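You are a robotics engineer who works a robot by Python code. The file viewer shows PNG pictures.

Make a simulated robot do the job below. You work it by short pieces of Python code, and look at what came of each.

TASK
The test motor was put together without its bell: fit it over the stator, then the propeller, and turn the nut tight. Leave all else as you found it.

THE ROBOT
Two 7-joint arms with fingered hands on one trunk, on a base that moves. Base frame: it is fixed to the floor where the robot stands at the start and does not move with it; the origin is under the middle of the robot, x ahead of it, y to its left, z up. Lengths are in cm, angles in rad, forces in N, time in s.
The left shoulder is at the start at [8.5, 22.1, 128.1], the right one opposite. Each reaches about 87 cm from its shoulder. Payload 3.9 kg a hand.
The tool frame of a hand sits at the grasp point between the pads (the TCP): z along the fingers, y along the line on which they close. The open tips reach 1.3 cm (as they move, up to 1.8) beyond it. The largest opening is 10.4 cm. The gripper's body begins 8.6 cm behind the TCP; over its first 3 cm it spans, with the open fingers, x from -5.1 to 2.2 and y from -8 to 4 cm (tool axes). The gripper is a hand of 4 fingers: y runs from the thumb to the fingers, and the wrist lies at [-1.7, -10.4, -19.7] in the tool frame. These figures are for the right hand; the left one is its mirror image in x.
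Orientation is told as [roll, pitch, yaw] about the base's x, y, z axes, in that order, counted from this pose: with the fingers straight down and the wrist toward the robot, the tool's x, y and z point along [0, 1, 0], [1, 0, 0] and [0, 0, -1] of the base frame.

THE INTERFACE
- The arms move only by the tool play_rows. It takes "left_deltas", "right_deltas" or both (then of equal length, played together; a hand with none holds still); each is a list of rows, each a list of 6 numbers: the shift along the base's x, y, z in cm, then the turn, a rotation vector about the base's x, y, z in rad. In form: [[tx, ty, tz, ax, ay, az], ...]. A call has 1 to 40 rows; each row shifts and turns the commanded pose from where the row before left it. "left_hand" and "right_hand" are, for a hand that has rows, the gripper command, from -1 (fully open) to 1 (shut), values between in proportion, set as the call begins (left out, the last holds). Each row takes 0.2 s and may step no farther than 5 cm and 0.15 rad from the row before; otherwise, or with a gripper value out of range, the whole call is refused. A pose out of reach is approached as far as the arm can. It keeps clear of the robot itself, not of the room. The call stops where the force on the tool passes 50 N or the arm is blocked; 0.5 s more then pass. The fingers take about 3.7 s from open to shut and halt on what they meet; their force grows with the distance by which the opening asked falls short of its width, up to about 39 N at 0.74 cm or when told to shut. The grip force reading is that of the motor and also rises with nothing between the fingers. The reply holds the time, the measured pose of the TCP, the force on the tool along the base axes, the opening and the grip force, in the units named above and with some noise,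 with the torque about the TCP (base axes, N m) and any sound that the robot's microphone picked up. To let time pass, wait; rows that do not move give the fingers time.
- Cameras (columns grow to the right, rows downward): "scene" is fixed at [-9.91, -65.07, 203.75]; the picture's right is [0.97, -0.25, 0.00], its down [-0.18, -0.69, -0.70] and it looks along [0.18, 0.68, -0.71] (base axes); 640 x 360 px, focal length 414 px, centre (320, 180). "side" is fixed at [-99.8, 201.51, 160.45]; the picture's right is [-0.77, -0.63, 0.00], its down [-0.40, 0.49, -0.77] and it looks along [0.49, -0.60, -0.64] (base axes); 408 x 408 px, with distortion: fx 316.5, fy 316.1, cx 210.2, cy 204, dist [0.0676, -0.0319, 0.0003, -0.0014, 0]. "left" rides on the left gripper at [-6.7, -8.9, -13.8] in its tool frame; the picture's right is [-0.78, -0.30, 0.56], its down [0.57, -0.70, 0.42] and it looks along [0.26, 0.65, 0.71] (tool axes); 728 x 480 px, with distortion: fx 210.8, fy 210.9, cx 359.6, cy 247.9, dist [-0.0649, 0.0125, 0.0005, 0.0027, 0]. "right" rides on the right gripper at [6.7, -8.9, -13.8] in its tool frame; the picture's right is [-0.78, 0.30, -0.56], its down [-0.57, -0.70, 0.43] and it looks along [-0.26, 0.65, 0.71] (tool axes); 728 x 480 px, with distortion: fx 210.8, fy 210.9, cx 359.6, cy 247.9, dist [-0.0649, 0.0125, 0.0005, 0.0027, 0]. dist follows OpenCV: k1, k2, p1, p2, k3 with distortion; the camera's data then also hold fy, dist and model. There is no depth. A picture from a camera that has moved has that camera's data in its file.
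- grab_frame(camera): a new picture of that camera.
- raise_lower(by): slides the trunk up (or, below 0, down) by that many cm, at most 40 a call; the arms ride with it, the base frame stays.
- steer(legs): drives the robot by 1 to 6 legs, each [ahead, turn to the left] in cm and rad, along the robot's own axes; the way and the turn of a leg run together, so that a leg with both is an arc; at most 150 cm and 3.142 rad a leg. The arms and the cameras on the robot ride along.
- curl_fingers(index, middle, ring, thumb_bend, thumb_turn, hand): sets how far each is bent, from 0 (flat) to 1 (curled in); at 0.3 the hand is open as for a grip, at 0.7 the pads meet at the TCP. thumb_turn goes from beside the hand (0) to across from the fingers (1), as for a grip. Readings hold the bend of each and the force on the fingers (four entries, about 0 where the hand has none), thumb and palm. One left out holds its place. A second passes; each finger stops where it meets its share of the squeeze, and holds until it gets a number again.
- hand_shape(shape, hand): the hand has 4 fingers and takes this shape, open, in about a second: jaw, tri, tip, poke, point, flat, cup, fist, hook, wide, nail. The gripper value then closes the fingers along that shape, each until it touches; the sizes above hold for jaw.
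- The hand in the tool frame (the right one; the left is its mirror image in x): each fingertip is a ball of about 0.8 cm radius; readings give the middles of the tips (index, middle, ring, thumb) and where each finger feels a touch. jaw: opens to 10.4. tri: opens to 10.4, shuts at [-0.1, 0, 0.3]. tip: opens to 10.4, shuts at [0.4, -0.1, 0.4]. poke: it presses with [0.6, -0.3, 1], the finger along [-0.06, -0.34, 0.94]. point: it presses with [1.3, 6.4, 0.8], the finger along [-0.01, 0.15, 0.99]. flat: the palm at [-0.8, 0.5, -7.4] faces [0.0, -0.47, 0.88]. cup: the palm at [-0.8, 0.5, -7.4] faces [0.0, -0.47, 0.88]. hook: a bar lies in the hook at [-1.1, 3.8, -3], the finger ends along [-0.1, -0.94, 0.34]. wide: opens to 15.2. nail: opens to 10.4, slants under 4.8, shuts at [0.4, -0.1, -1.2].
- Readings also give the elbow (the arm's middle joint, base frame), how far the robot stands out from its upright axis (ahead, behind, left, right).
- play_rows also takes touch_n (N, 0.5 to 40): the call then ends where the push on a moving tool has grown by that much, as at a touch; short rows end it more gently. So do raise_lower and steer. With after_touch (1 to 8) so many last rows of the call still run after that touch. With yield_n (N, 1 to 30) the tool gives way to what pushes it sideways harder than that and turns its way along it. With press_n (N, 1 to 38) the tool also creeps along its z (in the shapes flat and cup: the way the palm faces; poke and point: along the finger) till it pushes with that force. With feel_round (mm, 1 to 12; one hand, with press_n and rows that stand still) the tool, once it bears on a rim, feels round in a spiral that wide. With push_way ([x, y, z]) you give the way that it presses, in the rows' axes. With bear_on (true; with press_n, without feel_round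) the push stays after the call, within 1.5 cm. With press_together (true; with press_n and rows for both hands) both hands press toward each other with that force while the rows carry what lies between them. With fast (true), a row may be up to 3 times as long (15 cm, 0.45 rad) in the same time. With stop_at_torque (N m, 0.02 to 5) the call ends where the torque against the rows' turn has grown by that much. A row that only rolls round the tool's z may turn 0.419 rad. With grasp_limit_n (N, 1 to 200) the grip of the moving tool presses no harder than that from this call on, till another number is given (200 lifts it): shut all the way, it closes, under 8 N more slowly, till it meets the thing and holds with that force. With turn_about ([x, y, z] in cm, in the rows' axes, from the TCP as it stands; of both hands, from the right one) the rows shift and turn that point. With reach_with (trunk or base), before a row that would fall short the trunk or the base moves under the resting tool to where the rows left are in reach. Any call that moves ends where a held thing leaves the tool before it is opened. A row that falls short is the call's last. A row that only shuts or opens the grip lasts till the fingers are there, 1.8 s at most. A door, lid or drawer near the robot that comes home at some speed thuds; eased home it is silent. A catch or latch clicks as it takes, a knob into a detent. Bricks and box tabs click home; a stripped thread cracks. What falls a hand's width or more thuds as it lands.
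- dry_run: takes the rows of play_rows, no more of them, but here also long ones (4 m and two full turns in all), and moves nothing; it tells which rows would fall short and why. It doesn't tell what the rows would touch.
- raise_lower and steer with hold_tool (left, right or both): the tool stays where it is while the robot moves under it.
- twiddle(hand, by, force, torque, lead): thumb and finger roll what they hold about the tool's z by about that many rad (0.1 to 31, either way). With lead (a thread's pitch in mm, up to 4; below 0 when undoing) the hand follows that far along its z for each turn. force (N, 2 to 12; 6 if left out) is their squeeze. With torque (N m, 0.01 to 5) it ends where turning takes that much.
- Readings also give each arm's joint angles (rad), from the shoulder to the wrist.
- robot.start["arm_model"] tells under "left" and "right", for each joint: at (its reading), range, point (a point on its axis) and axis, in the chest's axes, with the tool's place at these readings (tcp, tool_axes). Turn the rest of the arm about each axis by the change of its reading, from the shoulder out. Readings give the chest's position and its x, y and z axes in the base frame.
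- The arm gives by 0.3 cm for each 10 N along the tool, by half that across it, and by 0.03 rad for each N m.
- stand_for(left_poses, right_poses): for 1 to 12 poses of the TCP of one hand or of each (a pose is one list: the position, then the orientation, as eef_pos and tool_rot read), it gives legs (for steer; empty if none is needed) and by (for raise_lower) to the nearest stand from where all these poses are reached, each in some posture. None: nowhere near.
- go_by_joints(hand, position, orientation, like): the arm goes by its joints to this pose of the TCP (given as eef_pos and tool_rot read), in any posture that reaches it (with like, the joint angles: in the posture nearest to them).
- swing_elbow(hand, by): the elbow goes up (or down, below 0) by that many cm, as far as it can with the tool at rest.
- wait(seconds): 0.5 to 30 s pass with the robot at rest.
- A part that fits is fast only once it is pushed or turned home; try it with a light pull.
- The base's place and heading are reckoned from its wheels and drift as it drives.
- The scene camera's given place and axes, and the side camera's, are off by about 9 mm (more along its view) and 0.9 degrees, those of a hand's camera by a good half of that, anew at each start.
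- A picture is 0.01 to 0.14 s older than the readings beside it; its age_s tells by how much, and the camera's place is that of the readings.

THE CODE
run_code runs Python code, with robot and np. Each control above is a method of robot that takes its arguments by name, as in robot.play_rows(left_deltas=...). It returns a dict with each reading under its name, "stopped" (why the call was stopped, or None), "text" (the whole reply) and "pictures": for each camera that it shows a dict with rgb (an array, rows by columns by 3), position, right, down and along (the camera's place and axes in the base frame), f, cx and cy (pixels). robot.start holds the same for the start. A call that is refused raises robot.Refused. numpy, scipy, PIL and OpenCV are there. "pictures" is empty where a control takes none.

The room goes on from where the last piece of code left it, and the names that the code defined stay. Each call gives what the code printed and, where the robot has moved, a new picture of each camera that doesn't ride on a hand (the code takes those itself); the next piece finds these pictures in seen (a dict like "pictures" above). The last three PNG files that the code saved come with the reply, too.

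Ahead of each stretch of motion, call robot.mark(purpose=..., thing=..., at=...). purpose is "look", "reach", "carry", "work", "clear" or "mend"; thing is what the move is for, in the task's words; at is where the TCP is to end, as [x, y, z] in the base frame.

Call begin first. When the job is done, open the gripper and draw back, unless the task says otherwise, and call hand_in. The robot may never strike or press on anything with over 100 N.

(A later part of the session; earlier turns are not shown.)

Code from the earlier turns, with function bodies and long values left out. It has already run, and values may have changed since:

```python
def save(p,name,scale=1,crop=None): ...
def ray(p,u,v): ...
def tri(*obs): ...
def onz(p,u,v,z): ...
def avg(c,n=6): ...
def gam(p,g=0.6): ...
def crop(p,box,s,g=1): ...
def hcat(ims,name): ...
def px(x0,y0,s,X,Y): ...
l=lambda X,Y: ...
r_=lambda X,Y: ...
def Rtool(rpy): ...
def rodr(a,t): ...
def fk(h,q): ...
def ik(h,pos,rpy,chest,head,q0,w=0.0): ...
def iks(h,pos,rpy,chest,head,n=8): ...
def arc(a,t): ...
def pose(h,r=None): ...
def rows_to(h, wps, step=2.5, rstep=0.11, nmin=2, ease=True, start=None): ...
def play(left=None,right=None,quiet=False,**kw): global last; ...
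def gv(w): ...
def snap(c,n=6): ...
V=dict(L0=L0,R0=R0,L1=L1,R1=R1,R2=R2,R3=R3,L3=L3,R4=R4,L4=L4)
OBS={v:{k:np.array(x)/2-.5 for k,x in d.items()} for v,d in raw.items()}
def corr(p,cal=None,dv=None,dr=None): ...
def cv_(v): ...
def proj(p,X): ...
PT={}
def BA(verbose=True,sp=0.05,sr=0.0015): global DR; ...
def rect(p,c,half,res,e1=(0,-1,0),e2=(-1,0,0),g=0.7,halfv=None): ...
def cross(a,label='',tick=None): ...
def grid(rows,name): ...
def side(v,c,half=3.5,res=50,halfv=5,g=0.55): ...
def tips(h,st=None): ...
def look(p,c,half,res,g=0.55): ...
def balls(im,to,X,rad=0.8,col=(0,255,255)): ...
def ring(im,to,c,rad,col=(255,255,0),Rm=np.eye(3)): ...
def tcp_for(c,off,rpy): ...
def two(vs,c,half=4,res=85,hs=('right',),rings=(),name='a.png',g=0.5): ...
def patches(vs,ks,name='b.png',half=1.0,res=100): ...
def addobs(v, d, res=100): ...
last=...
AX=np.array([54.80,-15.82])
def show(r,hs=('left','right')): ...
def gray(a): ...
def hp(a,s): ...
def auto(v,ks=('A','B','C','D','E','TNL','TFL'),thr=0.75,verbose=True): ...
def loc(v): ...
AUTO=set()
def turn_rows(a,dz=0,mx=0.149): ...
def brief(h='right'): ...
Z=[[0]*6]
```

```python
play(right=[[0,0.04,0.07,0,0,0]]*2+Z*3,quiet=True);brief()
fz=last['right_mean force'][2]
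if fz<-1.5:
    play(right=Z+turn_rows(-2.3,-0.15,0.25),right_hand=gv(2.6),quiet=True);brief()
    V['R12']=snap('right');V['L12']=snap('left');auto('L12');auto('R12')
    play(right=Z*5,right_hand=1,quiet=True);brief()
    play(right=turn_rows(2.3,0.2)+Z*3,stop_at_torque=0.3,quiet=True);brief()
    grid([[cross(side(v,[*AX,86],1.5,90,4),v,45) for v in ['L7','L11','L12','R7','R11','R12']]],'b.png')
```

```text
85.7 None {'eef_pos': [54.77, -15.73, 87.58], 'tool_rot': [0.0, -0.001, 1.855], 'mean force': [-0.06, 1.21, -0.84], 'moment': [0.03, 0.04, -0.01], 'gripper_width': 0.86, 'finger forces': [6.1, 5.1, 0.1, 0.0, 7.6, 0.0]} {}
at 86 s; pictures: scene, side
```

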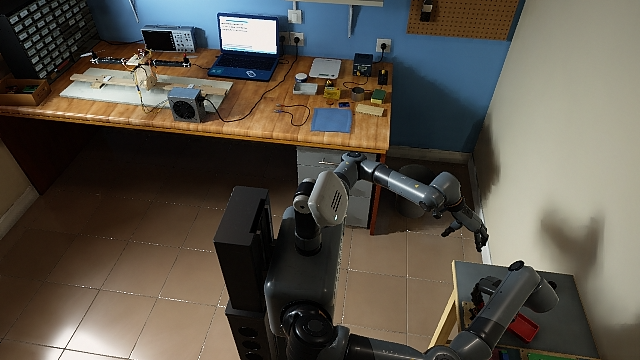

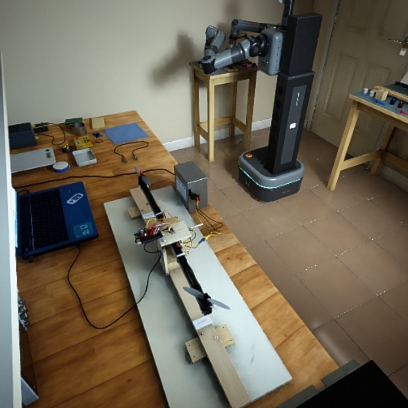

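```python
play(right=[[0,0,0.1,0,0,0]]*2+Z*3)
V['R12']=snap('right');V['L12']=snap('left');auto('L12');auto('R12')
two(['R10','R12'],[*AX,86.5],rings=[([*AX,86.1],0.9)])
```

```text
t 86.8 stopped: None
  right {'eef_pos': [54.8, -15.75, 87.62], 'tool_rot': [0.0, -0.002, 1.855], 'wrist_force': [-2.3, 1.2, -5.7], 'mean force': [-2.15, 1.11, -6.01], 'moment': [0.03, 0.02, -0.01], 'gripper_width': 0.82, 'gripper_force': 14.1, 'finger forces': [8.6, 5.5, 0.1, 0.1, 10.6, 0.0], 'fingertips': [[0.79, 1.18, 0.29], [-1.09, 0.82, 0.41], [-3.02, -0.37, -6.46], [-0.01, -1.51, 0.13]], 'touch': [[0.47, 0.85, 0.41], [-0.73, 0.51, 0.39], None, [-0.03, -0.92, 0.25]], 'joint angles': [1.412, 0.389, -1.072, 1.093, 2.004, -1.508, -1.314]}
L12 {'B': [-3.5, 0.0, 0.97], 'C': [-2.5, -2.0, 0.94], 'TNL': [-2.5, -3.0, 0.99]}
R12 {'C': [-2.0, -3.0, 0.94], 'D': [0.0, -4.0, 0.98]}
at 87 s; pictures: scene, side, a.png
```

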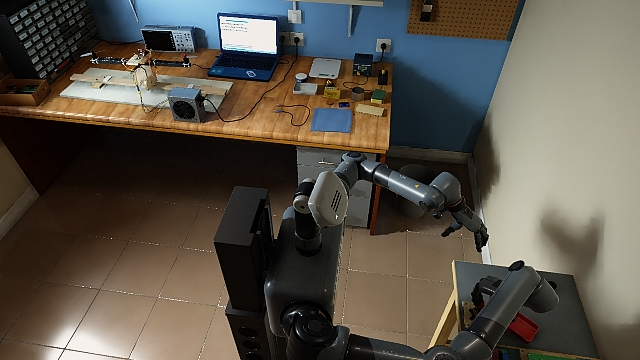

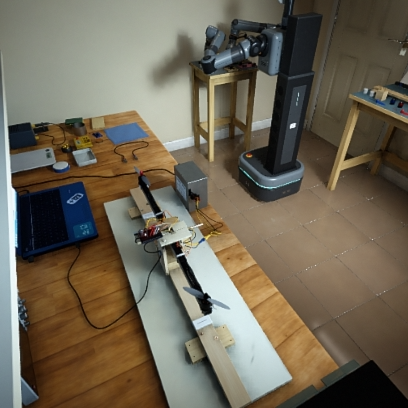

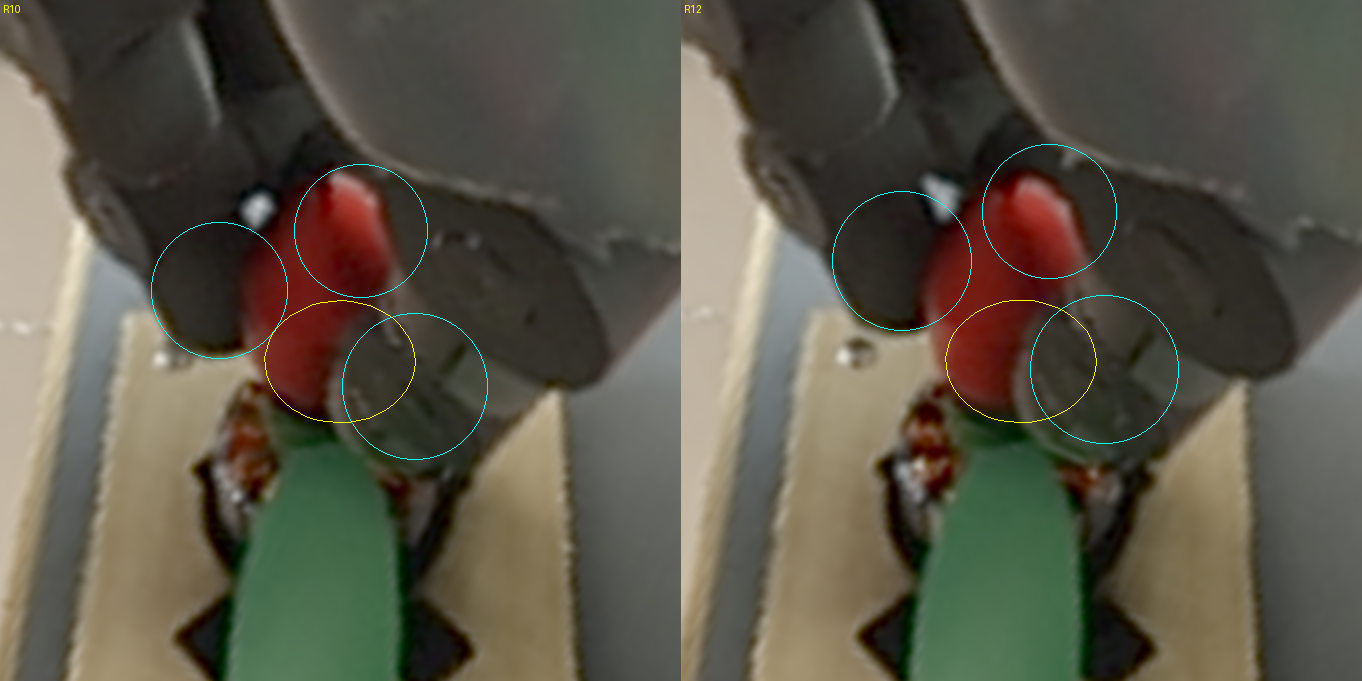

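```python
dz=-0.36;k=13;got=[]
for i in range(3):
    play(right=Z+turn_rows(-2.3,dz,0.25),right_hand=gv(2.4),quiet=True);brief()
    if last['stopped']:break
    V[f'R{k}']=snap('right',4);V[f'L{k}']=snap('left',4);got.append(k);k+=1
    play(right=Z*4,right_hand=1,quiet=True);brief()
    if last['stopped'] or last['right_finger forces'][4]<3:break
    play(right=turn_rows(2.3,0.1)+[[0,0,0.18,0,0,0]]+Z*3,stop_at_torque=0.3,quiet=True);brief()
    dz=-0.23
    if last['stopped'] or last['right_mean force'][2]>-2.0:break
for j in got: auto(f'L{j}');auto(f'R{j}')
grid([[cross(side(f'{c}{j}',[*AX,86],1.5,80,4),f'{c}{j}',40) for j in [7,11]+got] for c in 'LR'],'b.png')
```

```text
92.0 None {'eef_pos': [54.82, -15.73, 87.5], 'tool_rot': [-0.002, 0.005, -0.445], 'mean force': None, 'moment': [-0.01, 0.03, 0.0], 'gripper_width': 2.44, 'finger forces': [0.1, 0.1, 0.1, 0.0, 0.0, 0.0]} {}
93.8 None {'eef_pos': [54.91, -15.81, 87.32], 'tool_rot': [-0.002, 0.005, -0.445], 'mean force': [0.05, 0.19, 0.09], 'moment': [-0.01, -0.01, 0.01], 'gripper_width': 0.92, 'finger forces': [5.9, 4.1, 0.1, 0.0, 9.8, 0.0]} {}
98.1 None {'eef_pos': [54.82, -15.8, 87.5], 'tool_rot': [-0.004, 0.001, 1.855], 'mean force': [-3.06, -2.45, -3.03], 'moment': [0.01, 0.0, -0.01], 'gripper_width': 0.83, 'finger forces': [8.1, 4.5, 0.0, 0.0, 12.7, 0.1]} {}
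102.7 None {'eef_pos': [54.82, -15.68, 87.53], 'tool_rot': [0.001, 0.006, -0.448], 'mean force': None, 'moment': [0.0, 0.01, -0.01], 'gripper_width': 2.32, 'finger forces': [0.1, 0.1, 0.0, 0.0, 0.0, 0.0]} {}
104.5 None {'eef_pos': [54.84, -15.66, 87.62], 'tool_rot': [-0.002, 0.006, -0.445], 'mean force': [0.91, 0.31, -0.01], 'moment': [0.0, -0.09, -0.02], 'gripper_width': 0.86, 'finger forces': [8.1, 3.7, 0.1, 0.1, 9.7, 0.0]} {}
108.8 None {'eef_pos': [54.86, -15.83, 87.7], 'tool_rot': [0.002, 0.001, 1.862], 'mean force': [-3.43, 0.33, -2.76], 'moment': [0.03, 0.06, -0.01], 'gripper_width': 0.81, 'finger forces': [10.6, 4.4, 0.1, 0.1, 11.7, 0.1]} {}
112.8 None {'eef_pos': [54.82, -15.73, 87.69], 'tool_rot': [-0.001, 0.005, -0.438], 'mean force': None, 'moment': [-0.02, 0.01, -0.02], 'gripper_width': 2.54, 'finger forces': [0.0, 0.0, 0.0, 0.1, 0.1, 0.0]} {}
114.7 None {'eef_pos': [54.86, -15.73, 87.65], 'tool_rot': [0.0, 0.005, -0.442], 'mean force': [0.4, 0.21, 0.09], 'moment': [-0.01, 0.0, -0.02], 'gripper_width': 1.05, 'finger forces': [5.0, 3.7, 0.0, 0.0, 7.9, 0.0]} {}
119.0 None {'eef_pos': [54.8, -15.86, 87.74], 'tool_rot': [-0.004, -0.001, 1.859], 'mean force': [-2.73, -0.68, -5.26], 'moment': [0.02, 0.03, -0.01], 'gripper_width': 1.09, 'finger forces': [8.1, 5.7, 0.0, 0.0, 12.0, 0.1]} {}
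L13 {'B': [-1.5, -0.5, 0.99], 'C': [-2.5, -2.5, 0.9], 'TNL': [-1.5, -4.0, 0.99]}
R13 {'B': [7.0, -4.5, 0.98], 'C': [5.0, -2.5, 0.92], 'TNL': [4.0, -4.5, 0.92], 'TFL': [6.5, 0.5, 0.95]}
L14 {'B': [-1.5, 1.0, 0.99], 'C': [-1.5, -2.5, 0.9], 'TNL': [-1.5, -3.0, 0.99]}
R14 {'B': [9.5, 3.5, 0.99], 'C': [8.5, 2.5, 0.92], 'TNL': [5.0, 2.5, 0.93], 'TFL': [6.0, 2.5, 0.93]}
L15 {'B': [6.0, -4.0, 0.99], 'C': [7.5, -6.5, 0.89], 'TNL': [-0.5, -8.0, 1.0]}
R15 {'B': [10.5, -2.5, 0.98], 'C': [12.5, -1.5, 0.92], 'TNL': [5.0, -2.0, 0.98], 'TFL': [9.0, -6.0, 0.95]}
at 119 s; pictures: scene, side, b.png
```

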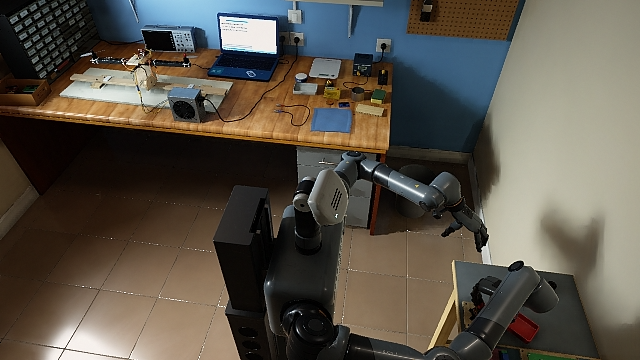

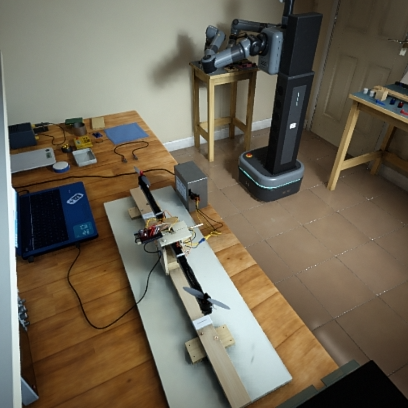

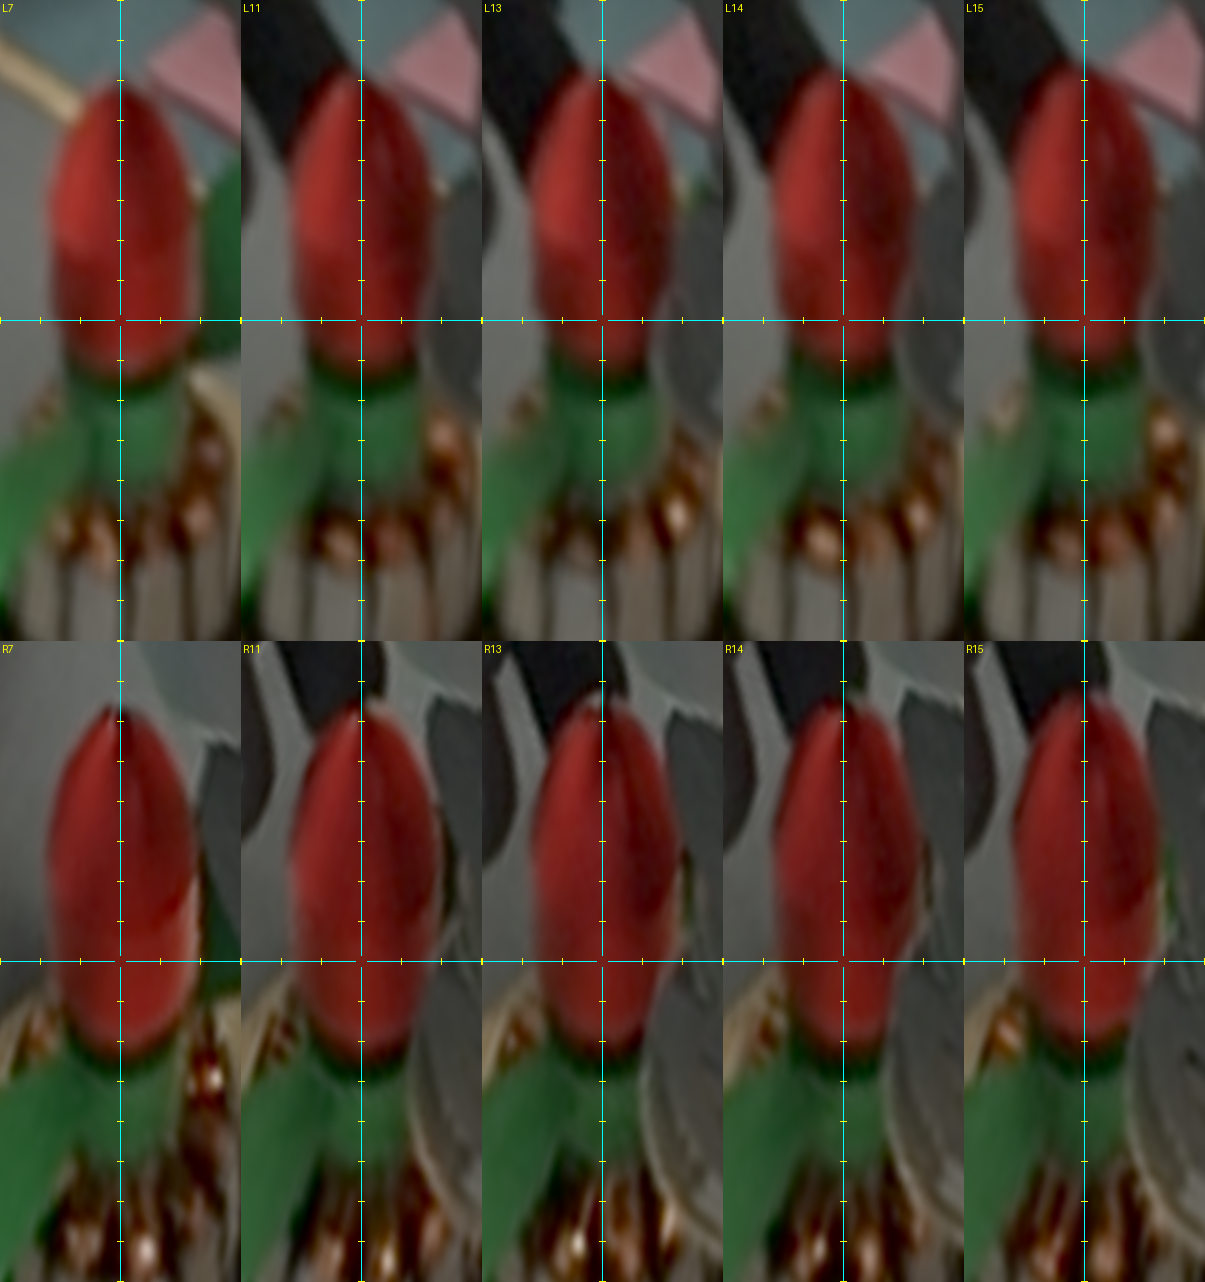

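```python
dz=-0.38;got=[]
for i in range(4):
    play(right=Z+turn_rows(-2.3,dz,0.25),right_hand=gv(2.4),quiet=True);brief()
    if last['stopped']:break
    V[f'R{k}']=snap('right',4);V[f'L{k}']=snap('left',4);got.append(k);k+=1
    play(right=Z*4,right_hand=1,quiet=True);brief()
    if last['stopped'] or last['right_finger forces'][4]<3:break
    play(right=turn_rows(2.3,0.1)+[[0,0,0.18,0,0,0]]+Z*3,stop_at_torque=0.3,quiet=True);brief()
    dz=-0.25
    if last['stopped'] or last['right_mean force'][2]>-2.0:break
for j in got: auto(f'L{j}',verbose=False);auto(f'R{j}',verbose=False)
grid([[cross(side(f'{c}{j}',[*AX,86],1.5,80,4),f'{c}{j}',40) for j in [7,15]+got] for c in 'LR'],'b.png')
```

```text
123.1 None {'eef_pos': [54.91, -15.85, 87.7], 'tool_rot': [-0.001, 0.001, -0.443], 'mean force': None, 'moment': [-0.01, -0.02, 0.01], 'gripper_width': 2.4, 'finger forces': [0.1, 0.1, 0.0, 0.0, 0.0, 0.0]} {}
125.2 None {'eef_pos': [54.91, -15.83, 87.68], 'tool_rot': [-0.004, 0.002, -0.439], 'mean force': [0.32, 0.2, -0.15], 'moment': [0.0, -0.03, -0.02], 'gripper_width': 0.93, 'finger forces': [6.7, 4.7, 0.1, 0.0, 11.1, 0.0]} {}
129.5 None {'eef_pos': [54.86, -15.82, 87.78], 'tool_rot': [-0.005, 0.0, 1.864], 'mean force': [-1.83, -2.73, -1.54], 'moment': [0.02, 0.0, -0.03], 'gripper_width': 0.89, 'finger forces': [7.8, 4.2, 0.0, 0.0, 13.1, 0.0]} {}
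at 130 s; pictures: scene, side, b.png
```

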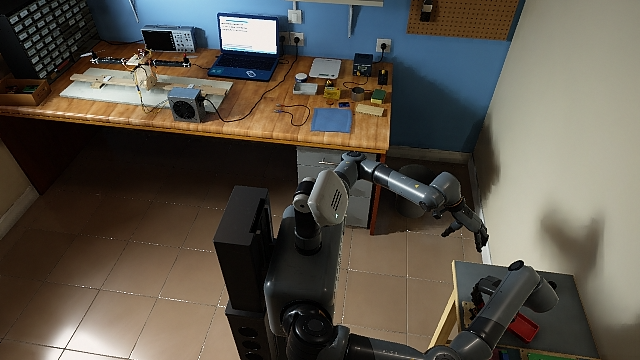

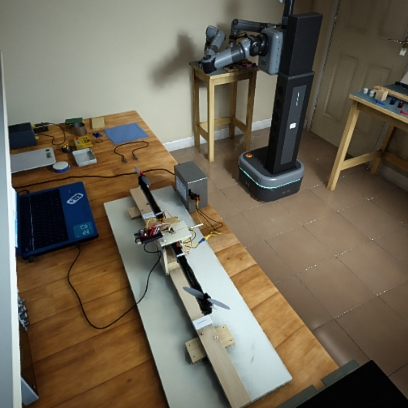

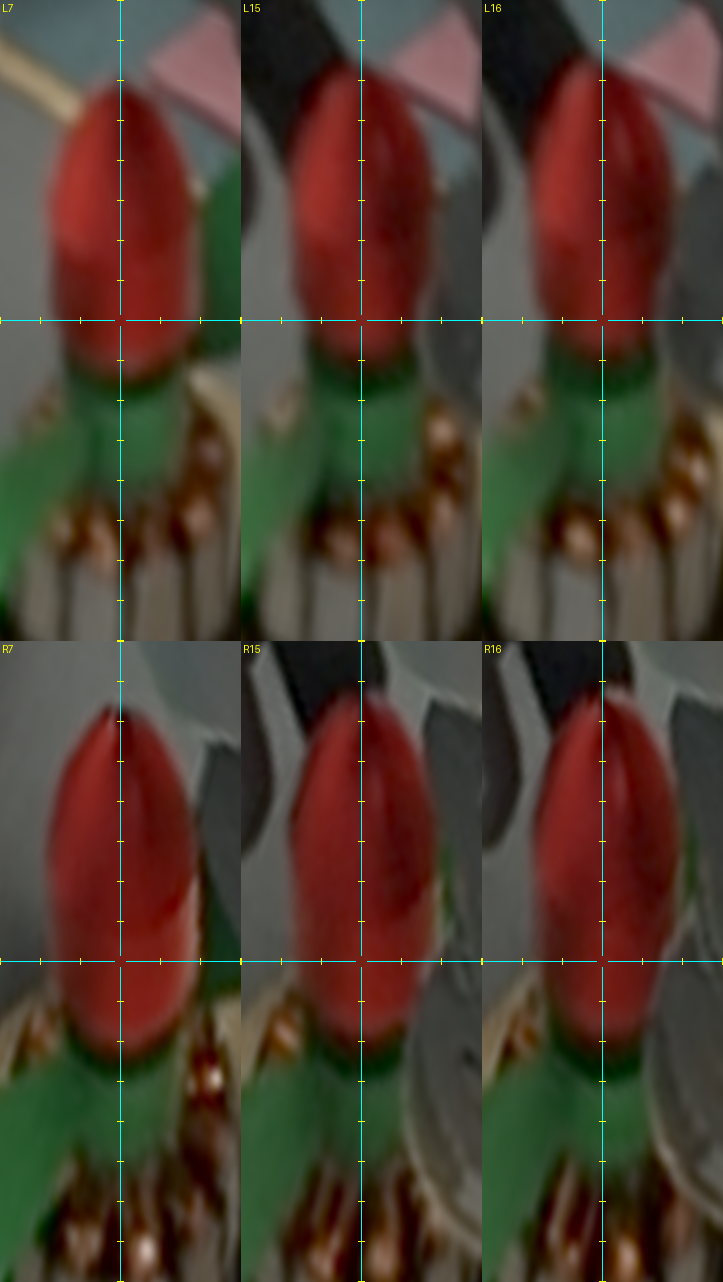

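```python
def unscrew(n,first_check=True):
    global k,got
    got=[]
    for i in range(n+1):
        f=last['right_mean force'];extra=0
        if f[2]>-2.2:
            play(right=[[0.01*f[0],0.01*f[1],0.11,0,0,0]]*2+Z*3,quiet=True);print('pull',end=' ');brief();extra=0.22
            if last['right_mean force'][2]>-2.5: print('FREE?');return True
        if i==n:return False
        zt=87.35+0.035*(k-10)
        zc=last['right_eef_pos'][2]-0.035*last['right_mean force'][2]+0.05
        dz=0.5*(-0.29-extra)+0.5*(zt-zc)
        play(right=Z+turn_rows(-2.3,dz,0.25),right_hand=gv(2.4),quiet=True);brief()
        if last['stopped']:return
        V[f'R{k}']=snap('right',4);V[f'L{k}']=snap('left',4);got.append(k);k+=1
        play(right=Z*4,right_hand=1,quiet=True);brief()
        if last['stopped'] or last['right_finger forces'][4]<3:return
        play(right=turn_rows(2.3,0.1)+[[0,0,0.22,0,0,0]]+Z*3,stop_at_torque=0.3,quiet=True);brief()
        if last['stopped']:return
print(unscrew(4))
for j in got: auto(f'L{j}',verbose=False);auto(f'R{j}',verbose=False)
grid([[cross(side(f'{c}{j}',[*AX,86],1.5,80,4),f'{c}{j}',40) for j in [7,16]+got] for c in 'LR'],'b.png')
```

```text
pull 130.7 None {'eef_pos': [54.74, -15.87, 87.83], 'tool_rot': [-0.004, 0.004, 1.86], 'mean force': [-2.47, -1.06, -6.47], 'moment': [0.02, 0.02, 0.02], 'gripper_width': 0.87, 'finger forces': [8.3, 4.6, 0.0, 0.1, 11.3, 0.1]} {}
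135.2 None {'eef_pos': [54.79, -15.73, 87.69], 'tool_rot': [-0.001, 0.0, -0.44], 'mean force': None, 'moment': [-0.01, 0.03, -0.01], 'gripper_width': 2.33, 'finger forces': [0.0, 0.0, 0.1, 0.0, 0.0, 0.0]} {}
137.3 None {'eef_pos': [54.78, -15.68, 87.67], 'tool_rot': [-0.003, 0.002, -0.439], 'mean force': [0.25, 0.65, 0.13], 'moment': [0.04, -0.01, -0.01], 'gripper_width': 0.8, 'finger forces': [7.1, 3.4, 0.0, 0.0, 10.3, 0.0]} {}
141.7 None {'eef_pos': [54.76, -15.8, 87.74], 'tool_rot': [0.004, 0.003, 1.86], 'mean force': [-0.14, -0.49, -4.09], 'moment': [0.03, -0.01, -0.03], 'gripper_width': 0.69, 'finger forces': [9.8, 5.5, 0.0, 0.0, 13.1, 0.0]} {}
146.1 None {'eef_pos': [54.88, -15.86, 87.71], 'tool_rot': [-0.005, 0.004, -0.442], 'mean force': None, 'moment': [-0.01, -0.02, 0.03], 'gripper_width': 2.5, 'finger forces': [0.0, 0.0, 0.1, 0.1, 0.1, 0.0]} {}
148.4 None {'eef_pos': [54.86, -15.85, 87.71], 'tool_rot': [-0.006, 0.004, -0.441], 'mean force': [-0.42, 0.39, -0.01], 'moment': [0.03, 0.01, -0.05], 'gripper_width': 0.98, 'finger forces': [5.8, 3.8, 0.0, 0.0, 10.0, 0.0]} {}
152.8 None {'eef_pos': [54.82, -15.99, 87.84], 'tool_rot': [0.001, 0.005, 1.858], 'mean force': [0.44, -0.71, -4.26], 'moment': [0.03, 0.03, -0.01], 'gripper_width': 0.97, 'finger forces': [6.9, 5.0, 0.0, 0.1, 11.1, 0.0]} {}
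157.1 None {'eef_pos': [54.74, -15.84, 87.77], 'tool_rot': [-0.001, 0.006, -0.44], 'mean force': None, 'moment': [0.0, -0.01, -0.04], 'gripper_width': 2.28, 'finger forces': [0.0, 0.0, 0.0, 0.1, 0.1, 0.0]} {}
158.7 None {'eef_pos': [54.75, -15.8, 87.73], 'tool_rot': [-0.001, 0.006, -0.438], 'mean force': [0.25, 0.03, 0.09], 'moment': [0.01, -0.01, -0.03], 'gripper_width': 1.1, 'finger forces': [5.7, 3.4, 0.1, 0.1, 8.3, 0.1]} {}
163.0 None {'eef_pos': [54.87, -15.88, 87.93], 'tool_rot': [-0.002, -0.002, 1.863], 'mean force': [1.03, -2.05, -3.39], 'moment': [-0.04, 0.01, -0.03], 'gripper_width': 0.95, 'finger forces': [7.1, 4.4, 0.1, 0.1, 11.7, 0.0]} {}
167.7 None {'eef_pos': [54.88, -15.84, 87.88], 'tool_rot': [-0.002, -0.001, -0.438], 'mean force': None, 'moment': [-0.03, -0.02, -0.01], 'gripper_width': 2.49, 'finger forces': [0.0, 0.0, 0.0, 0.0, 0.0, 0.1]} {}
170.3 None {'eef_pos': [54.89, -15.85, 87.94], 'tool_rot': [-0.003, 0.0, -0.436], 'mean force': [0.96, 0.07, -0.01], 'moment': [0.02, -0.06, -0.03], 'gripper_width': 0.93, 'finger forces': [6.1, 4.3, 0.0, 0.0, 7.7, 0.0]} {}
174.6 None {'eef_pos': [54.74, -15.77, 88.08], 'tool_rot': [-0.004, 0.002, 1.864], 'mean force': [-1.55, 0.43, -6.05], 'moment': [0.04, 0.05, -0.01], 'gripper_width': 0.82, 'finger forces': [8.3, 4.9, 0.1, 0.0, 10.9, 0.0]} {}
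False
at 175 s; pictures: scene, side, b.png
```

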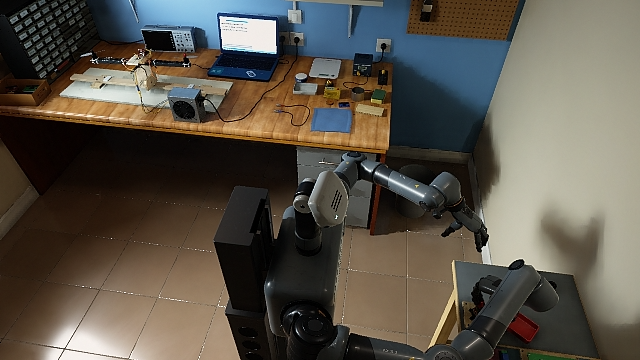

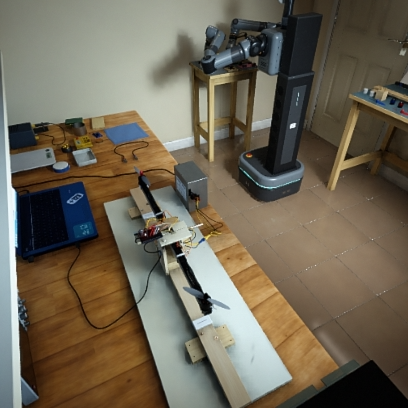

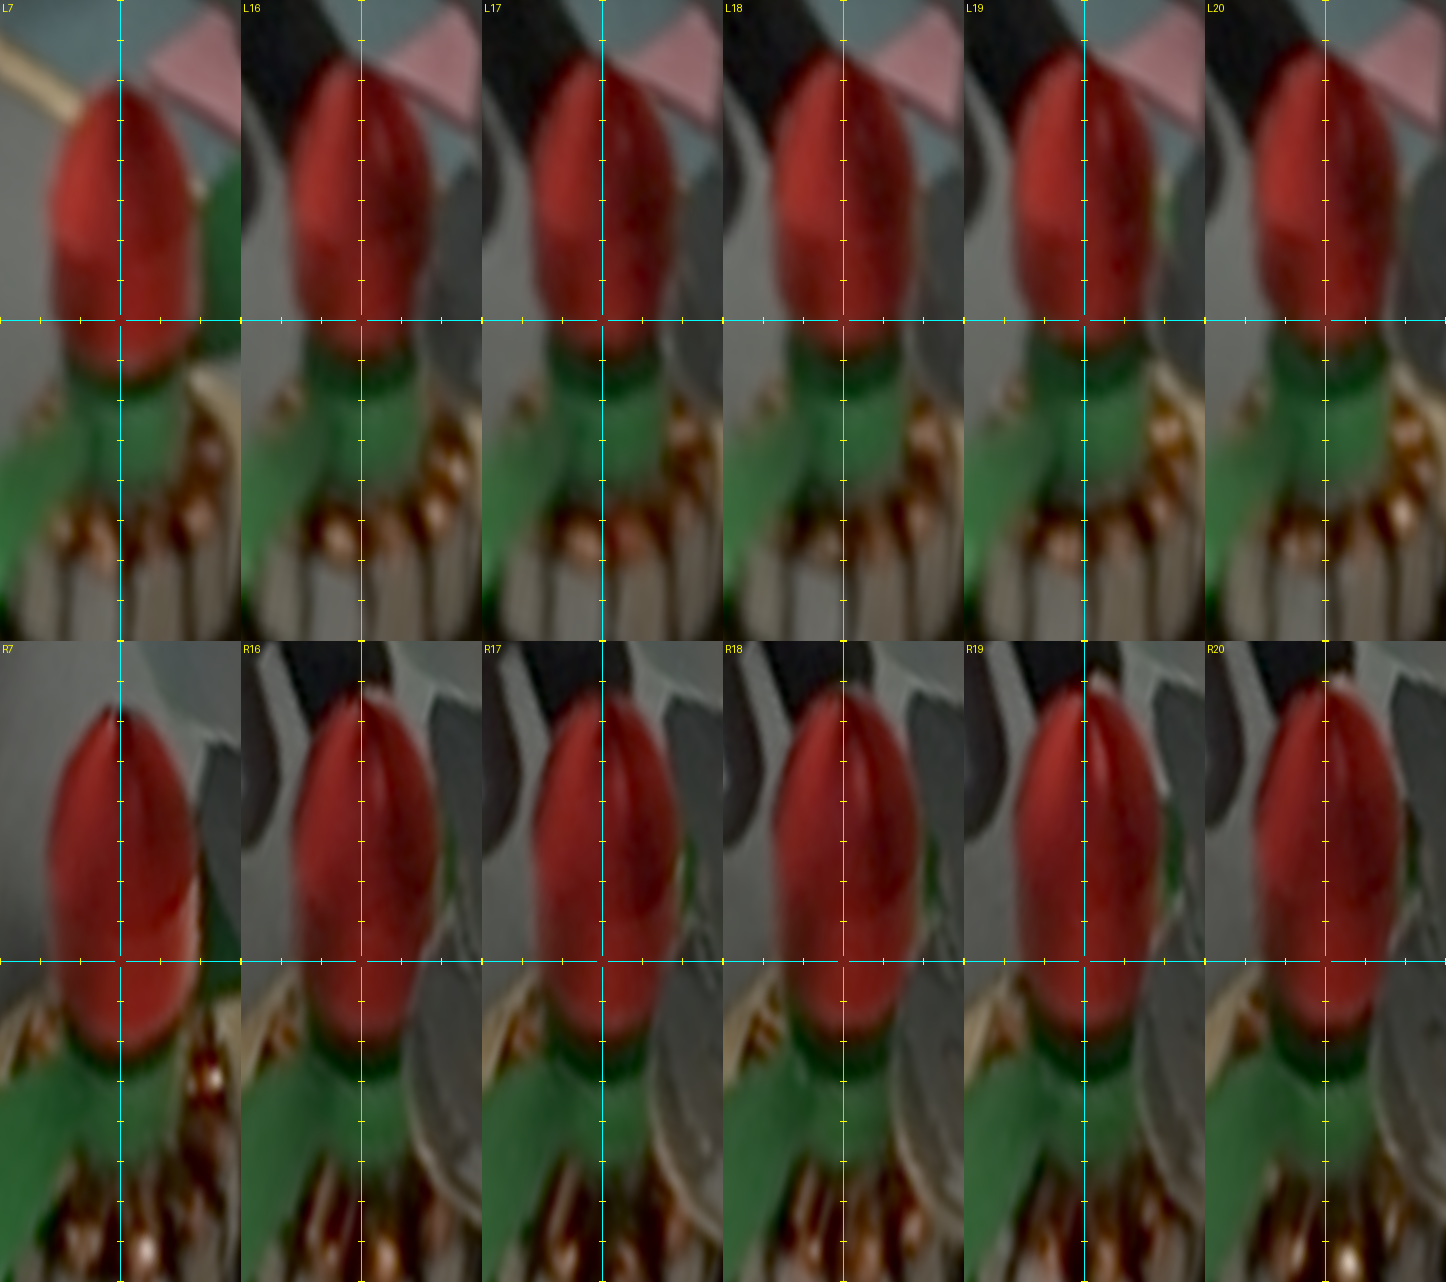

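```python
print(unscrew(4))
for j in got: auto(f'L{j}',verbose=False);auto(f'R{j}',verbose=False)
grid([[cross(side(f'{c}{j}',[*AX,86.5],1.5,80,4),f'{c}{j}',40) for j in [7,20]+got] for c in 'L'],'b.png')
```

```text
179.2 None {'eef_pos': [54.8, -15.79, 87.94], 'tool_rot': [-0.001, 0.001, -0.44], 'mean force': None, 'moment': [0.0, 0.0, 0.01], 'gripper_width': 2.45, 'finger forces': [0.1, 0.0, 0.0, 0.0, 0.0, 0.1]} {}
181.2 None {'eef_pos': [54.85, -15.74, 87.92], 'tool_rot': [0.0, 0.004, -0.434], 'mean force': [0.92, 0.18, 0.27], 'moment': [0.0, -0.05, -0.02], 'gripper_width': 0.84, 'finger forces': [9.2, 4.3, 0.0, 0.0, 11.0, 0.0]} {}
186.2 None {'eef_pos': [54.79, -15.86, 88.22], 'tool_rot': [-0.003, 0.001, 1.867], 'mean force': [-0.05, 0.09, -0.15], 'moment': [0.01, -0.01, -0.01], 'gripper_width': 0.71, 'finger forces': [10.4, 4.2, 0.1, 0.0, 11.9, 0.0]} {}
pull 187.3 None {'eef_pos': [54.85, -15.9, 88.39], 'tool_rot': [-0.003, 0.001, 1.867], 'mean force': [-0.39, 0.06, -0.17], 'moment': [0.01, 0.02, 0.02], 'gripper_width': 0.7, 'finger forces': [10.4, 4.2, 0.0, 0.0, 12.0, 0.0]} {}
FREE?
True
at 187 s; pictures: scene, side, b.png
```

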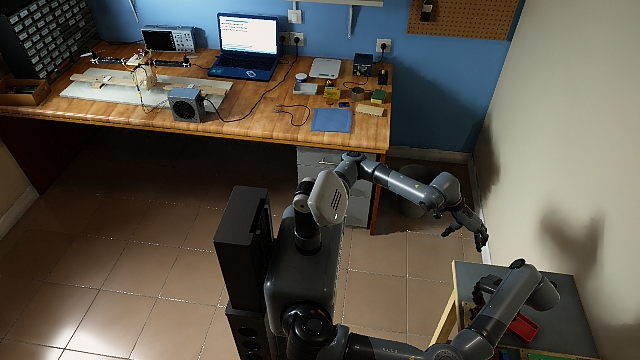

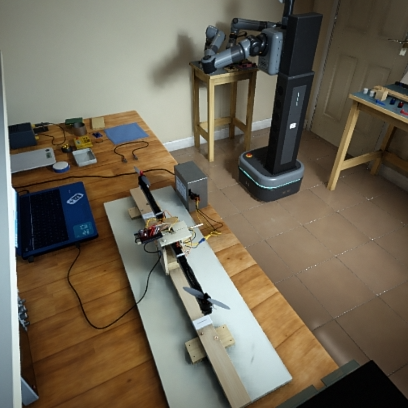

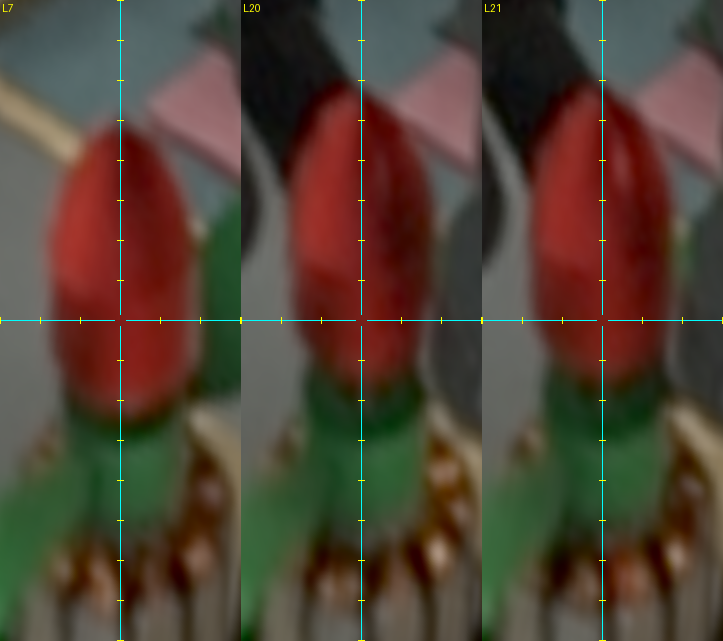

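```python
V['R22']=snap('right');V['L22']=snap('left');NUT_OFF=dict(last)
robot.mark(purpose='carry',thing='nut',at=[56,-36,93])
play(right=[[0,0,0.3,0,0,0]]*2+[[0,0,0.5,0,0,0]]*4,touch_n=5)
V['R23']=snap('right');V['L23']=snap('left');auto('L23');auto('R23')
two(['L23','R23'],[*AX,87.5],rings=[([*AX,85.8],0.75)],hs=())
print(robot.dry_run(right_deltas=rows_to('right',[([55,-19,92.5],[0,0,1.7]),([56,-36,93],[0,0,1.0])]))['text'])
```

```text
t 188.9 stopped: None
  right {'eef_pos': [54.82, -15.83, 90.98], 'tool_rot': [-0.003, 0.001, 1.867], 'wrist_force': [-1.1, 0.5, -1.0], 'moment': [0.0, 0.01, 0.02], 'gripper_width': 0.7, 'gripper_force': 13.9, 'finger forces': [10.4, 4.1, 0.1, 0.0, 12.0, 0.0], 'fingertips': [[0.83, 1.08, 0.39], [-1.1, 1.05, 0.4], [-2.97, -0.43, -6.39], [-0.09, -1.52, 0.25]], 'touch': [[0.49, 0.65, 0.34], [-0.71, 0.64, 0.47], None, [-0.11, -0.88, 0.29]], 'joint angles': [1.485, 0.422, -1.105, 1.103, 2.08, -1.518, -1.304]}
L23 {'B': [-1.5, 5.0, 0.98], 'C': [1.5, 2.5, 0.94], 'TNL': [-1.5, 1.0, 0.99]}
R23 {'C': [0.5, -4.5, 0.91], 'D': [1.0, -8.0, 0.98]}
every row is in reach
right fingertips at the last pose, as now bent (base frame): [[55.9, -34.6, 92.7], [57.4, -35.8, 92.7], [58.3, -37.9, 99.5], [55.2, -37.3, 92.8]]
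at 189 s; pictures: scene, side, a.png
```

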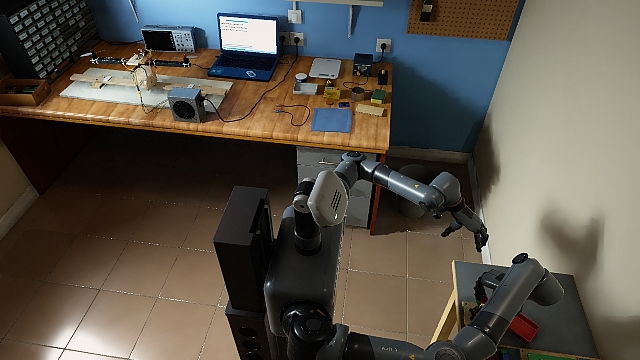

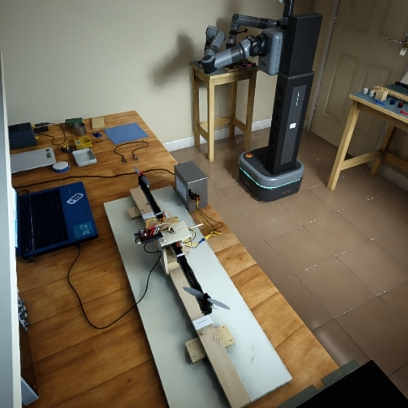

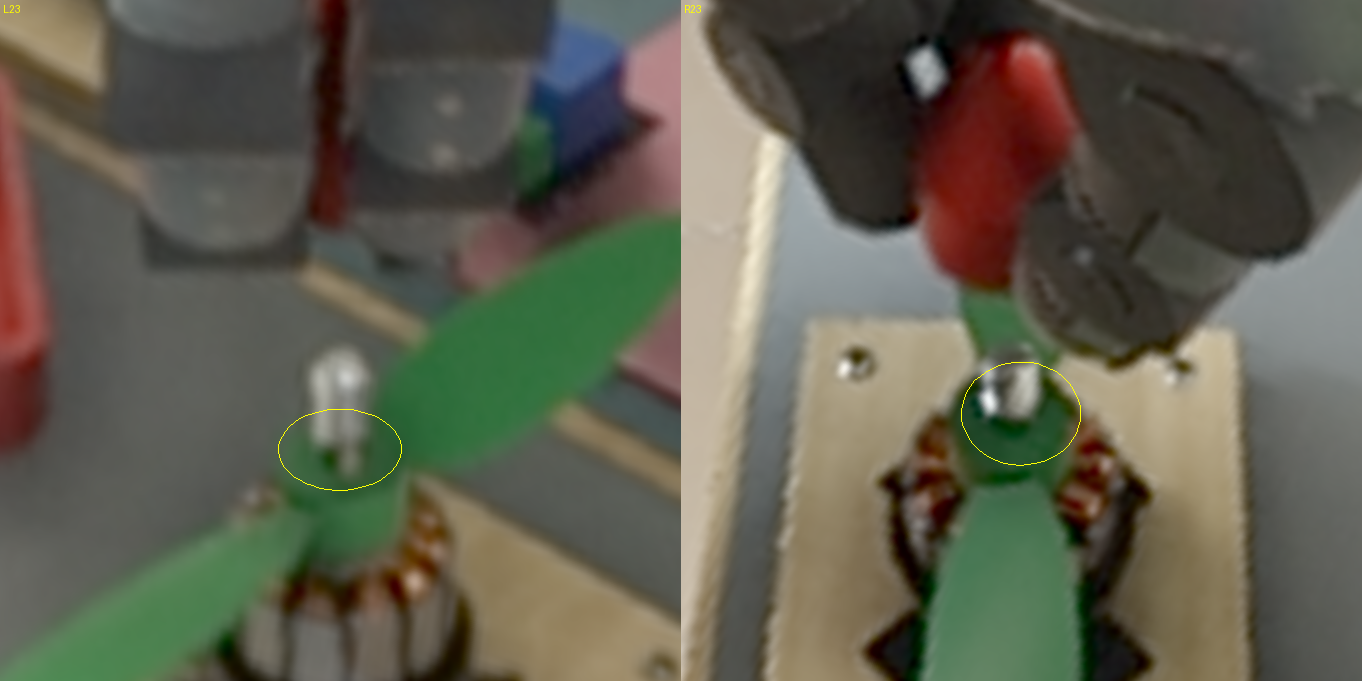

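```python
im,to,bk=look(cv_('R23'),[*AX,87.5],4,85)
OBS['R23'].update(B=bk(856-681,363),A=bk(1179-681,370))
ALL=dict(OBS)
keep=['L0','R0','L1','R1','R2','R3','L3','R4','L4','R5','R6','L6','R7','R10','R23']
OBS={v:ALL[v] for v in keep}
BA(sp=0.07,sr=0.0015)
for v in ALL:
    if v not in OBS: OBS[v]=ALL[v];loc(v)
print(sum(PT[k] for k in 'ABCD')/4,(PT['P1']+PT['P2'])/2)
AX=(sum(PT[k] for k in 'ABCD')/4)[:2]
two(['L23','R23','R1','L7'],[*AX,85.5],half=3,res=110,rings=[([*AX,85.75],0.75),([*AX,84.75],0.75),([*AX,87.0],0.3),([*AX,83.8],1.4)],hs=())
```

```text
L0 [-0.018  0.035 -0.049  0.001  0.001 -0.   ] {} rms 0.22
R0 [ 0.015 -0.035  0.063 -0.    -0.001 -0.   ] {'TNL': (-0.6, -0.1)} rms 0.22
L1 [ 0.029 -0.006  0.01  -0.    -0.     0.001] {} rms 0.14
R1 [-0.018  0.029  0.01   0.001 -0.     0.   ] {'C': (-0.6, 0.2), 'bell': (0.2, -0.5)} rms 0.28
R2 [-0.007 -0.051 -0.02  -0.001  0.     0.001] {'C': (0.9, -0.3), 'E': (-0.6, -0.1), 'P1': (-0.5, -0.0)} rms 0.35
R3 [-0.058  0.001  0.06   0.    -0.     0.   ] {'bell': (0.5, -0.2)} rms 0.23
L3 [-0.083  0.016 -0.002  0.001  0.001 -0.001] {} rms 0.21
R4 [-0.012 -0.03  -0.057 -0.001  0.     0.   ] {'E': (0.0, -0.6)} rms 0.28
L4 [ 0.039  0.001  0.022  0.    -0.    -0.   ] {'B': (0.6, -0.1), 'P1': (-0.6, -0.0)} rms 0.32
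R5 [ 0.075  0.058  0.027 -0.    -0.001 -0.   ] {} rms 0.23
R6 [-0.002 -0.034 -0.034  0.001  0.    -0.   ] {} rms 0.24
L6 [-0.02  -0.082  0.02  -0.002  0.001  0.   ] {'B': (0.5, -0.2), 'P1': (-0.5, 0.1)} rms 0.3
R7 [ 0.042  0.114 -0.036  0.001 -0.    -0.   ] {} rms 0.13
R10 [ 0.08  -0.024 -0.016 -0.001  0.    -0.   ] {'D': (0.3, 0.5)} rms 0.25
R23 [-0.059  0.022  0.002  0.     0.001 -0.001] {'D': (-0.5, -0.8), 'B': (0.3, 0.5)} rms 0.44
{'left': array([-0.131,  0.046, -0.129,  0.003,  0.004, -0.001]), 'right': array([ 0.137, -0.018,  0.248,  0.005,  0.01 ,  0.004])} [-0.142  0.034  0.005]
sd [0.186 0.154 0.222 0.003 0.003 0.002 0.171 0.134 0.213 0.002 0.002 0.002 0.085 0.123 0.002]
A [ 58.54 -13.53  81.15] [0.05 0.05 0.31]
B [ 53.81 -11.46  81.09] [0.04 0.04 0.3 ]
C [ 50.89 -18.03  81.1 ] [0.04 0.04 0.3 ]
D [ 55.69 -20.13  81.07] [0.05 0.05 0.31]
E [ 62.33 -29.37  80.83] [0.07 0.07 0.31]
P1 [57.81 -8.84 85.37] [0.04 0.04 0.3 ]
P2 [ 51.72 -22.78  85.35] [0.04 0.04 0.3 ]
TFL [ 94.93 -10.88  80.02] [0.18 0.11 0.33]
TNL [59.07  5.18 79.92] [0.07 0.07 0.32]
bell [77.88 -7.5  82.42] [0.1  0.08 0.31]
[ 54.733 -15.787  81.104] [ 54.764 -15.809  85.36 ]
at 189 s; pictures: a.png
```

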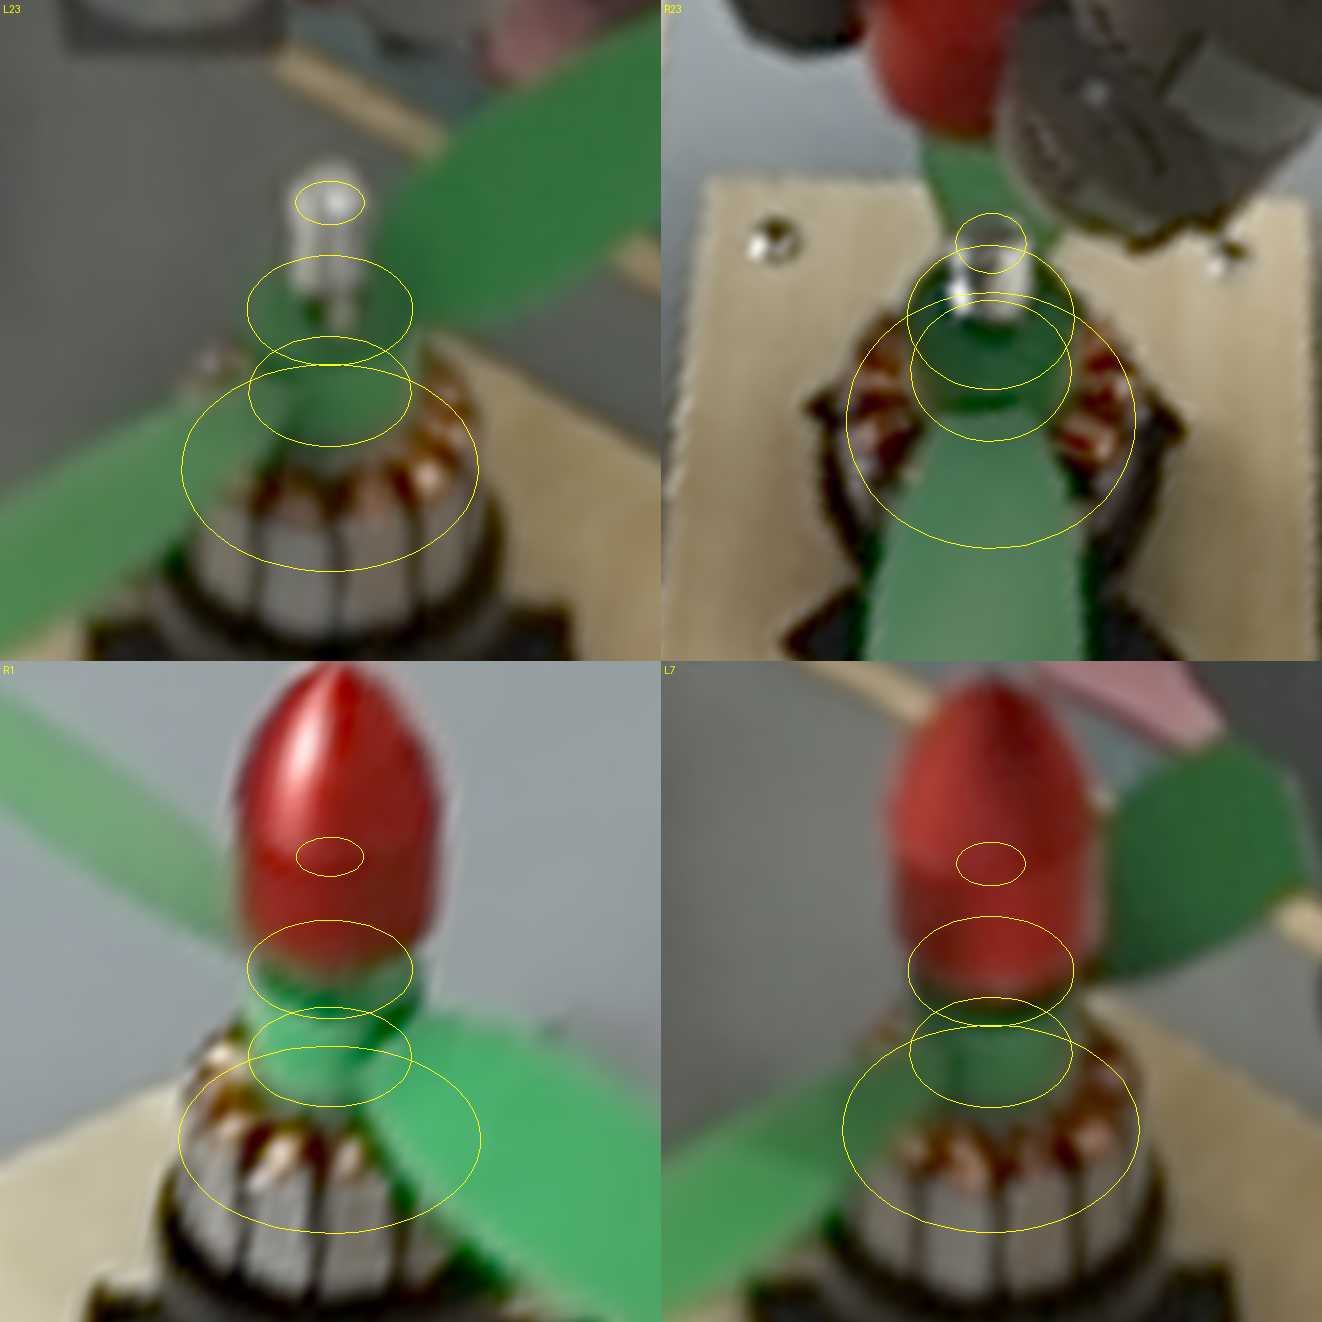

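```python
AX=np.array([54.75,-15.80])
grid([[cross(rect(cv_(v),[66,-15,79.95],20,18),v,18*2) for v in ['R2','L1']]],'a.png')
print(tri((cv_('R6'),557/2,311/2),(cv_('L1'),1277/2,355/2),(cv_('R2'),654/2,557/2)))
```

```text
(array([ 65.73, -21.89,  88.06]), [2.75, 2.95, 2.0])
at 189 s; pictures: a.png
```

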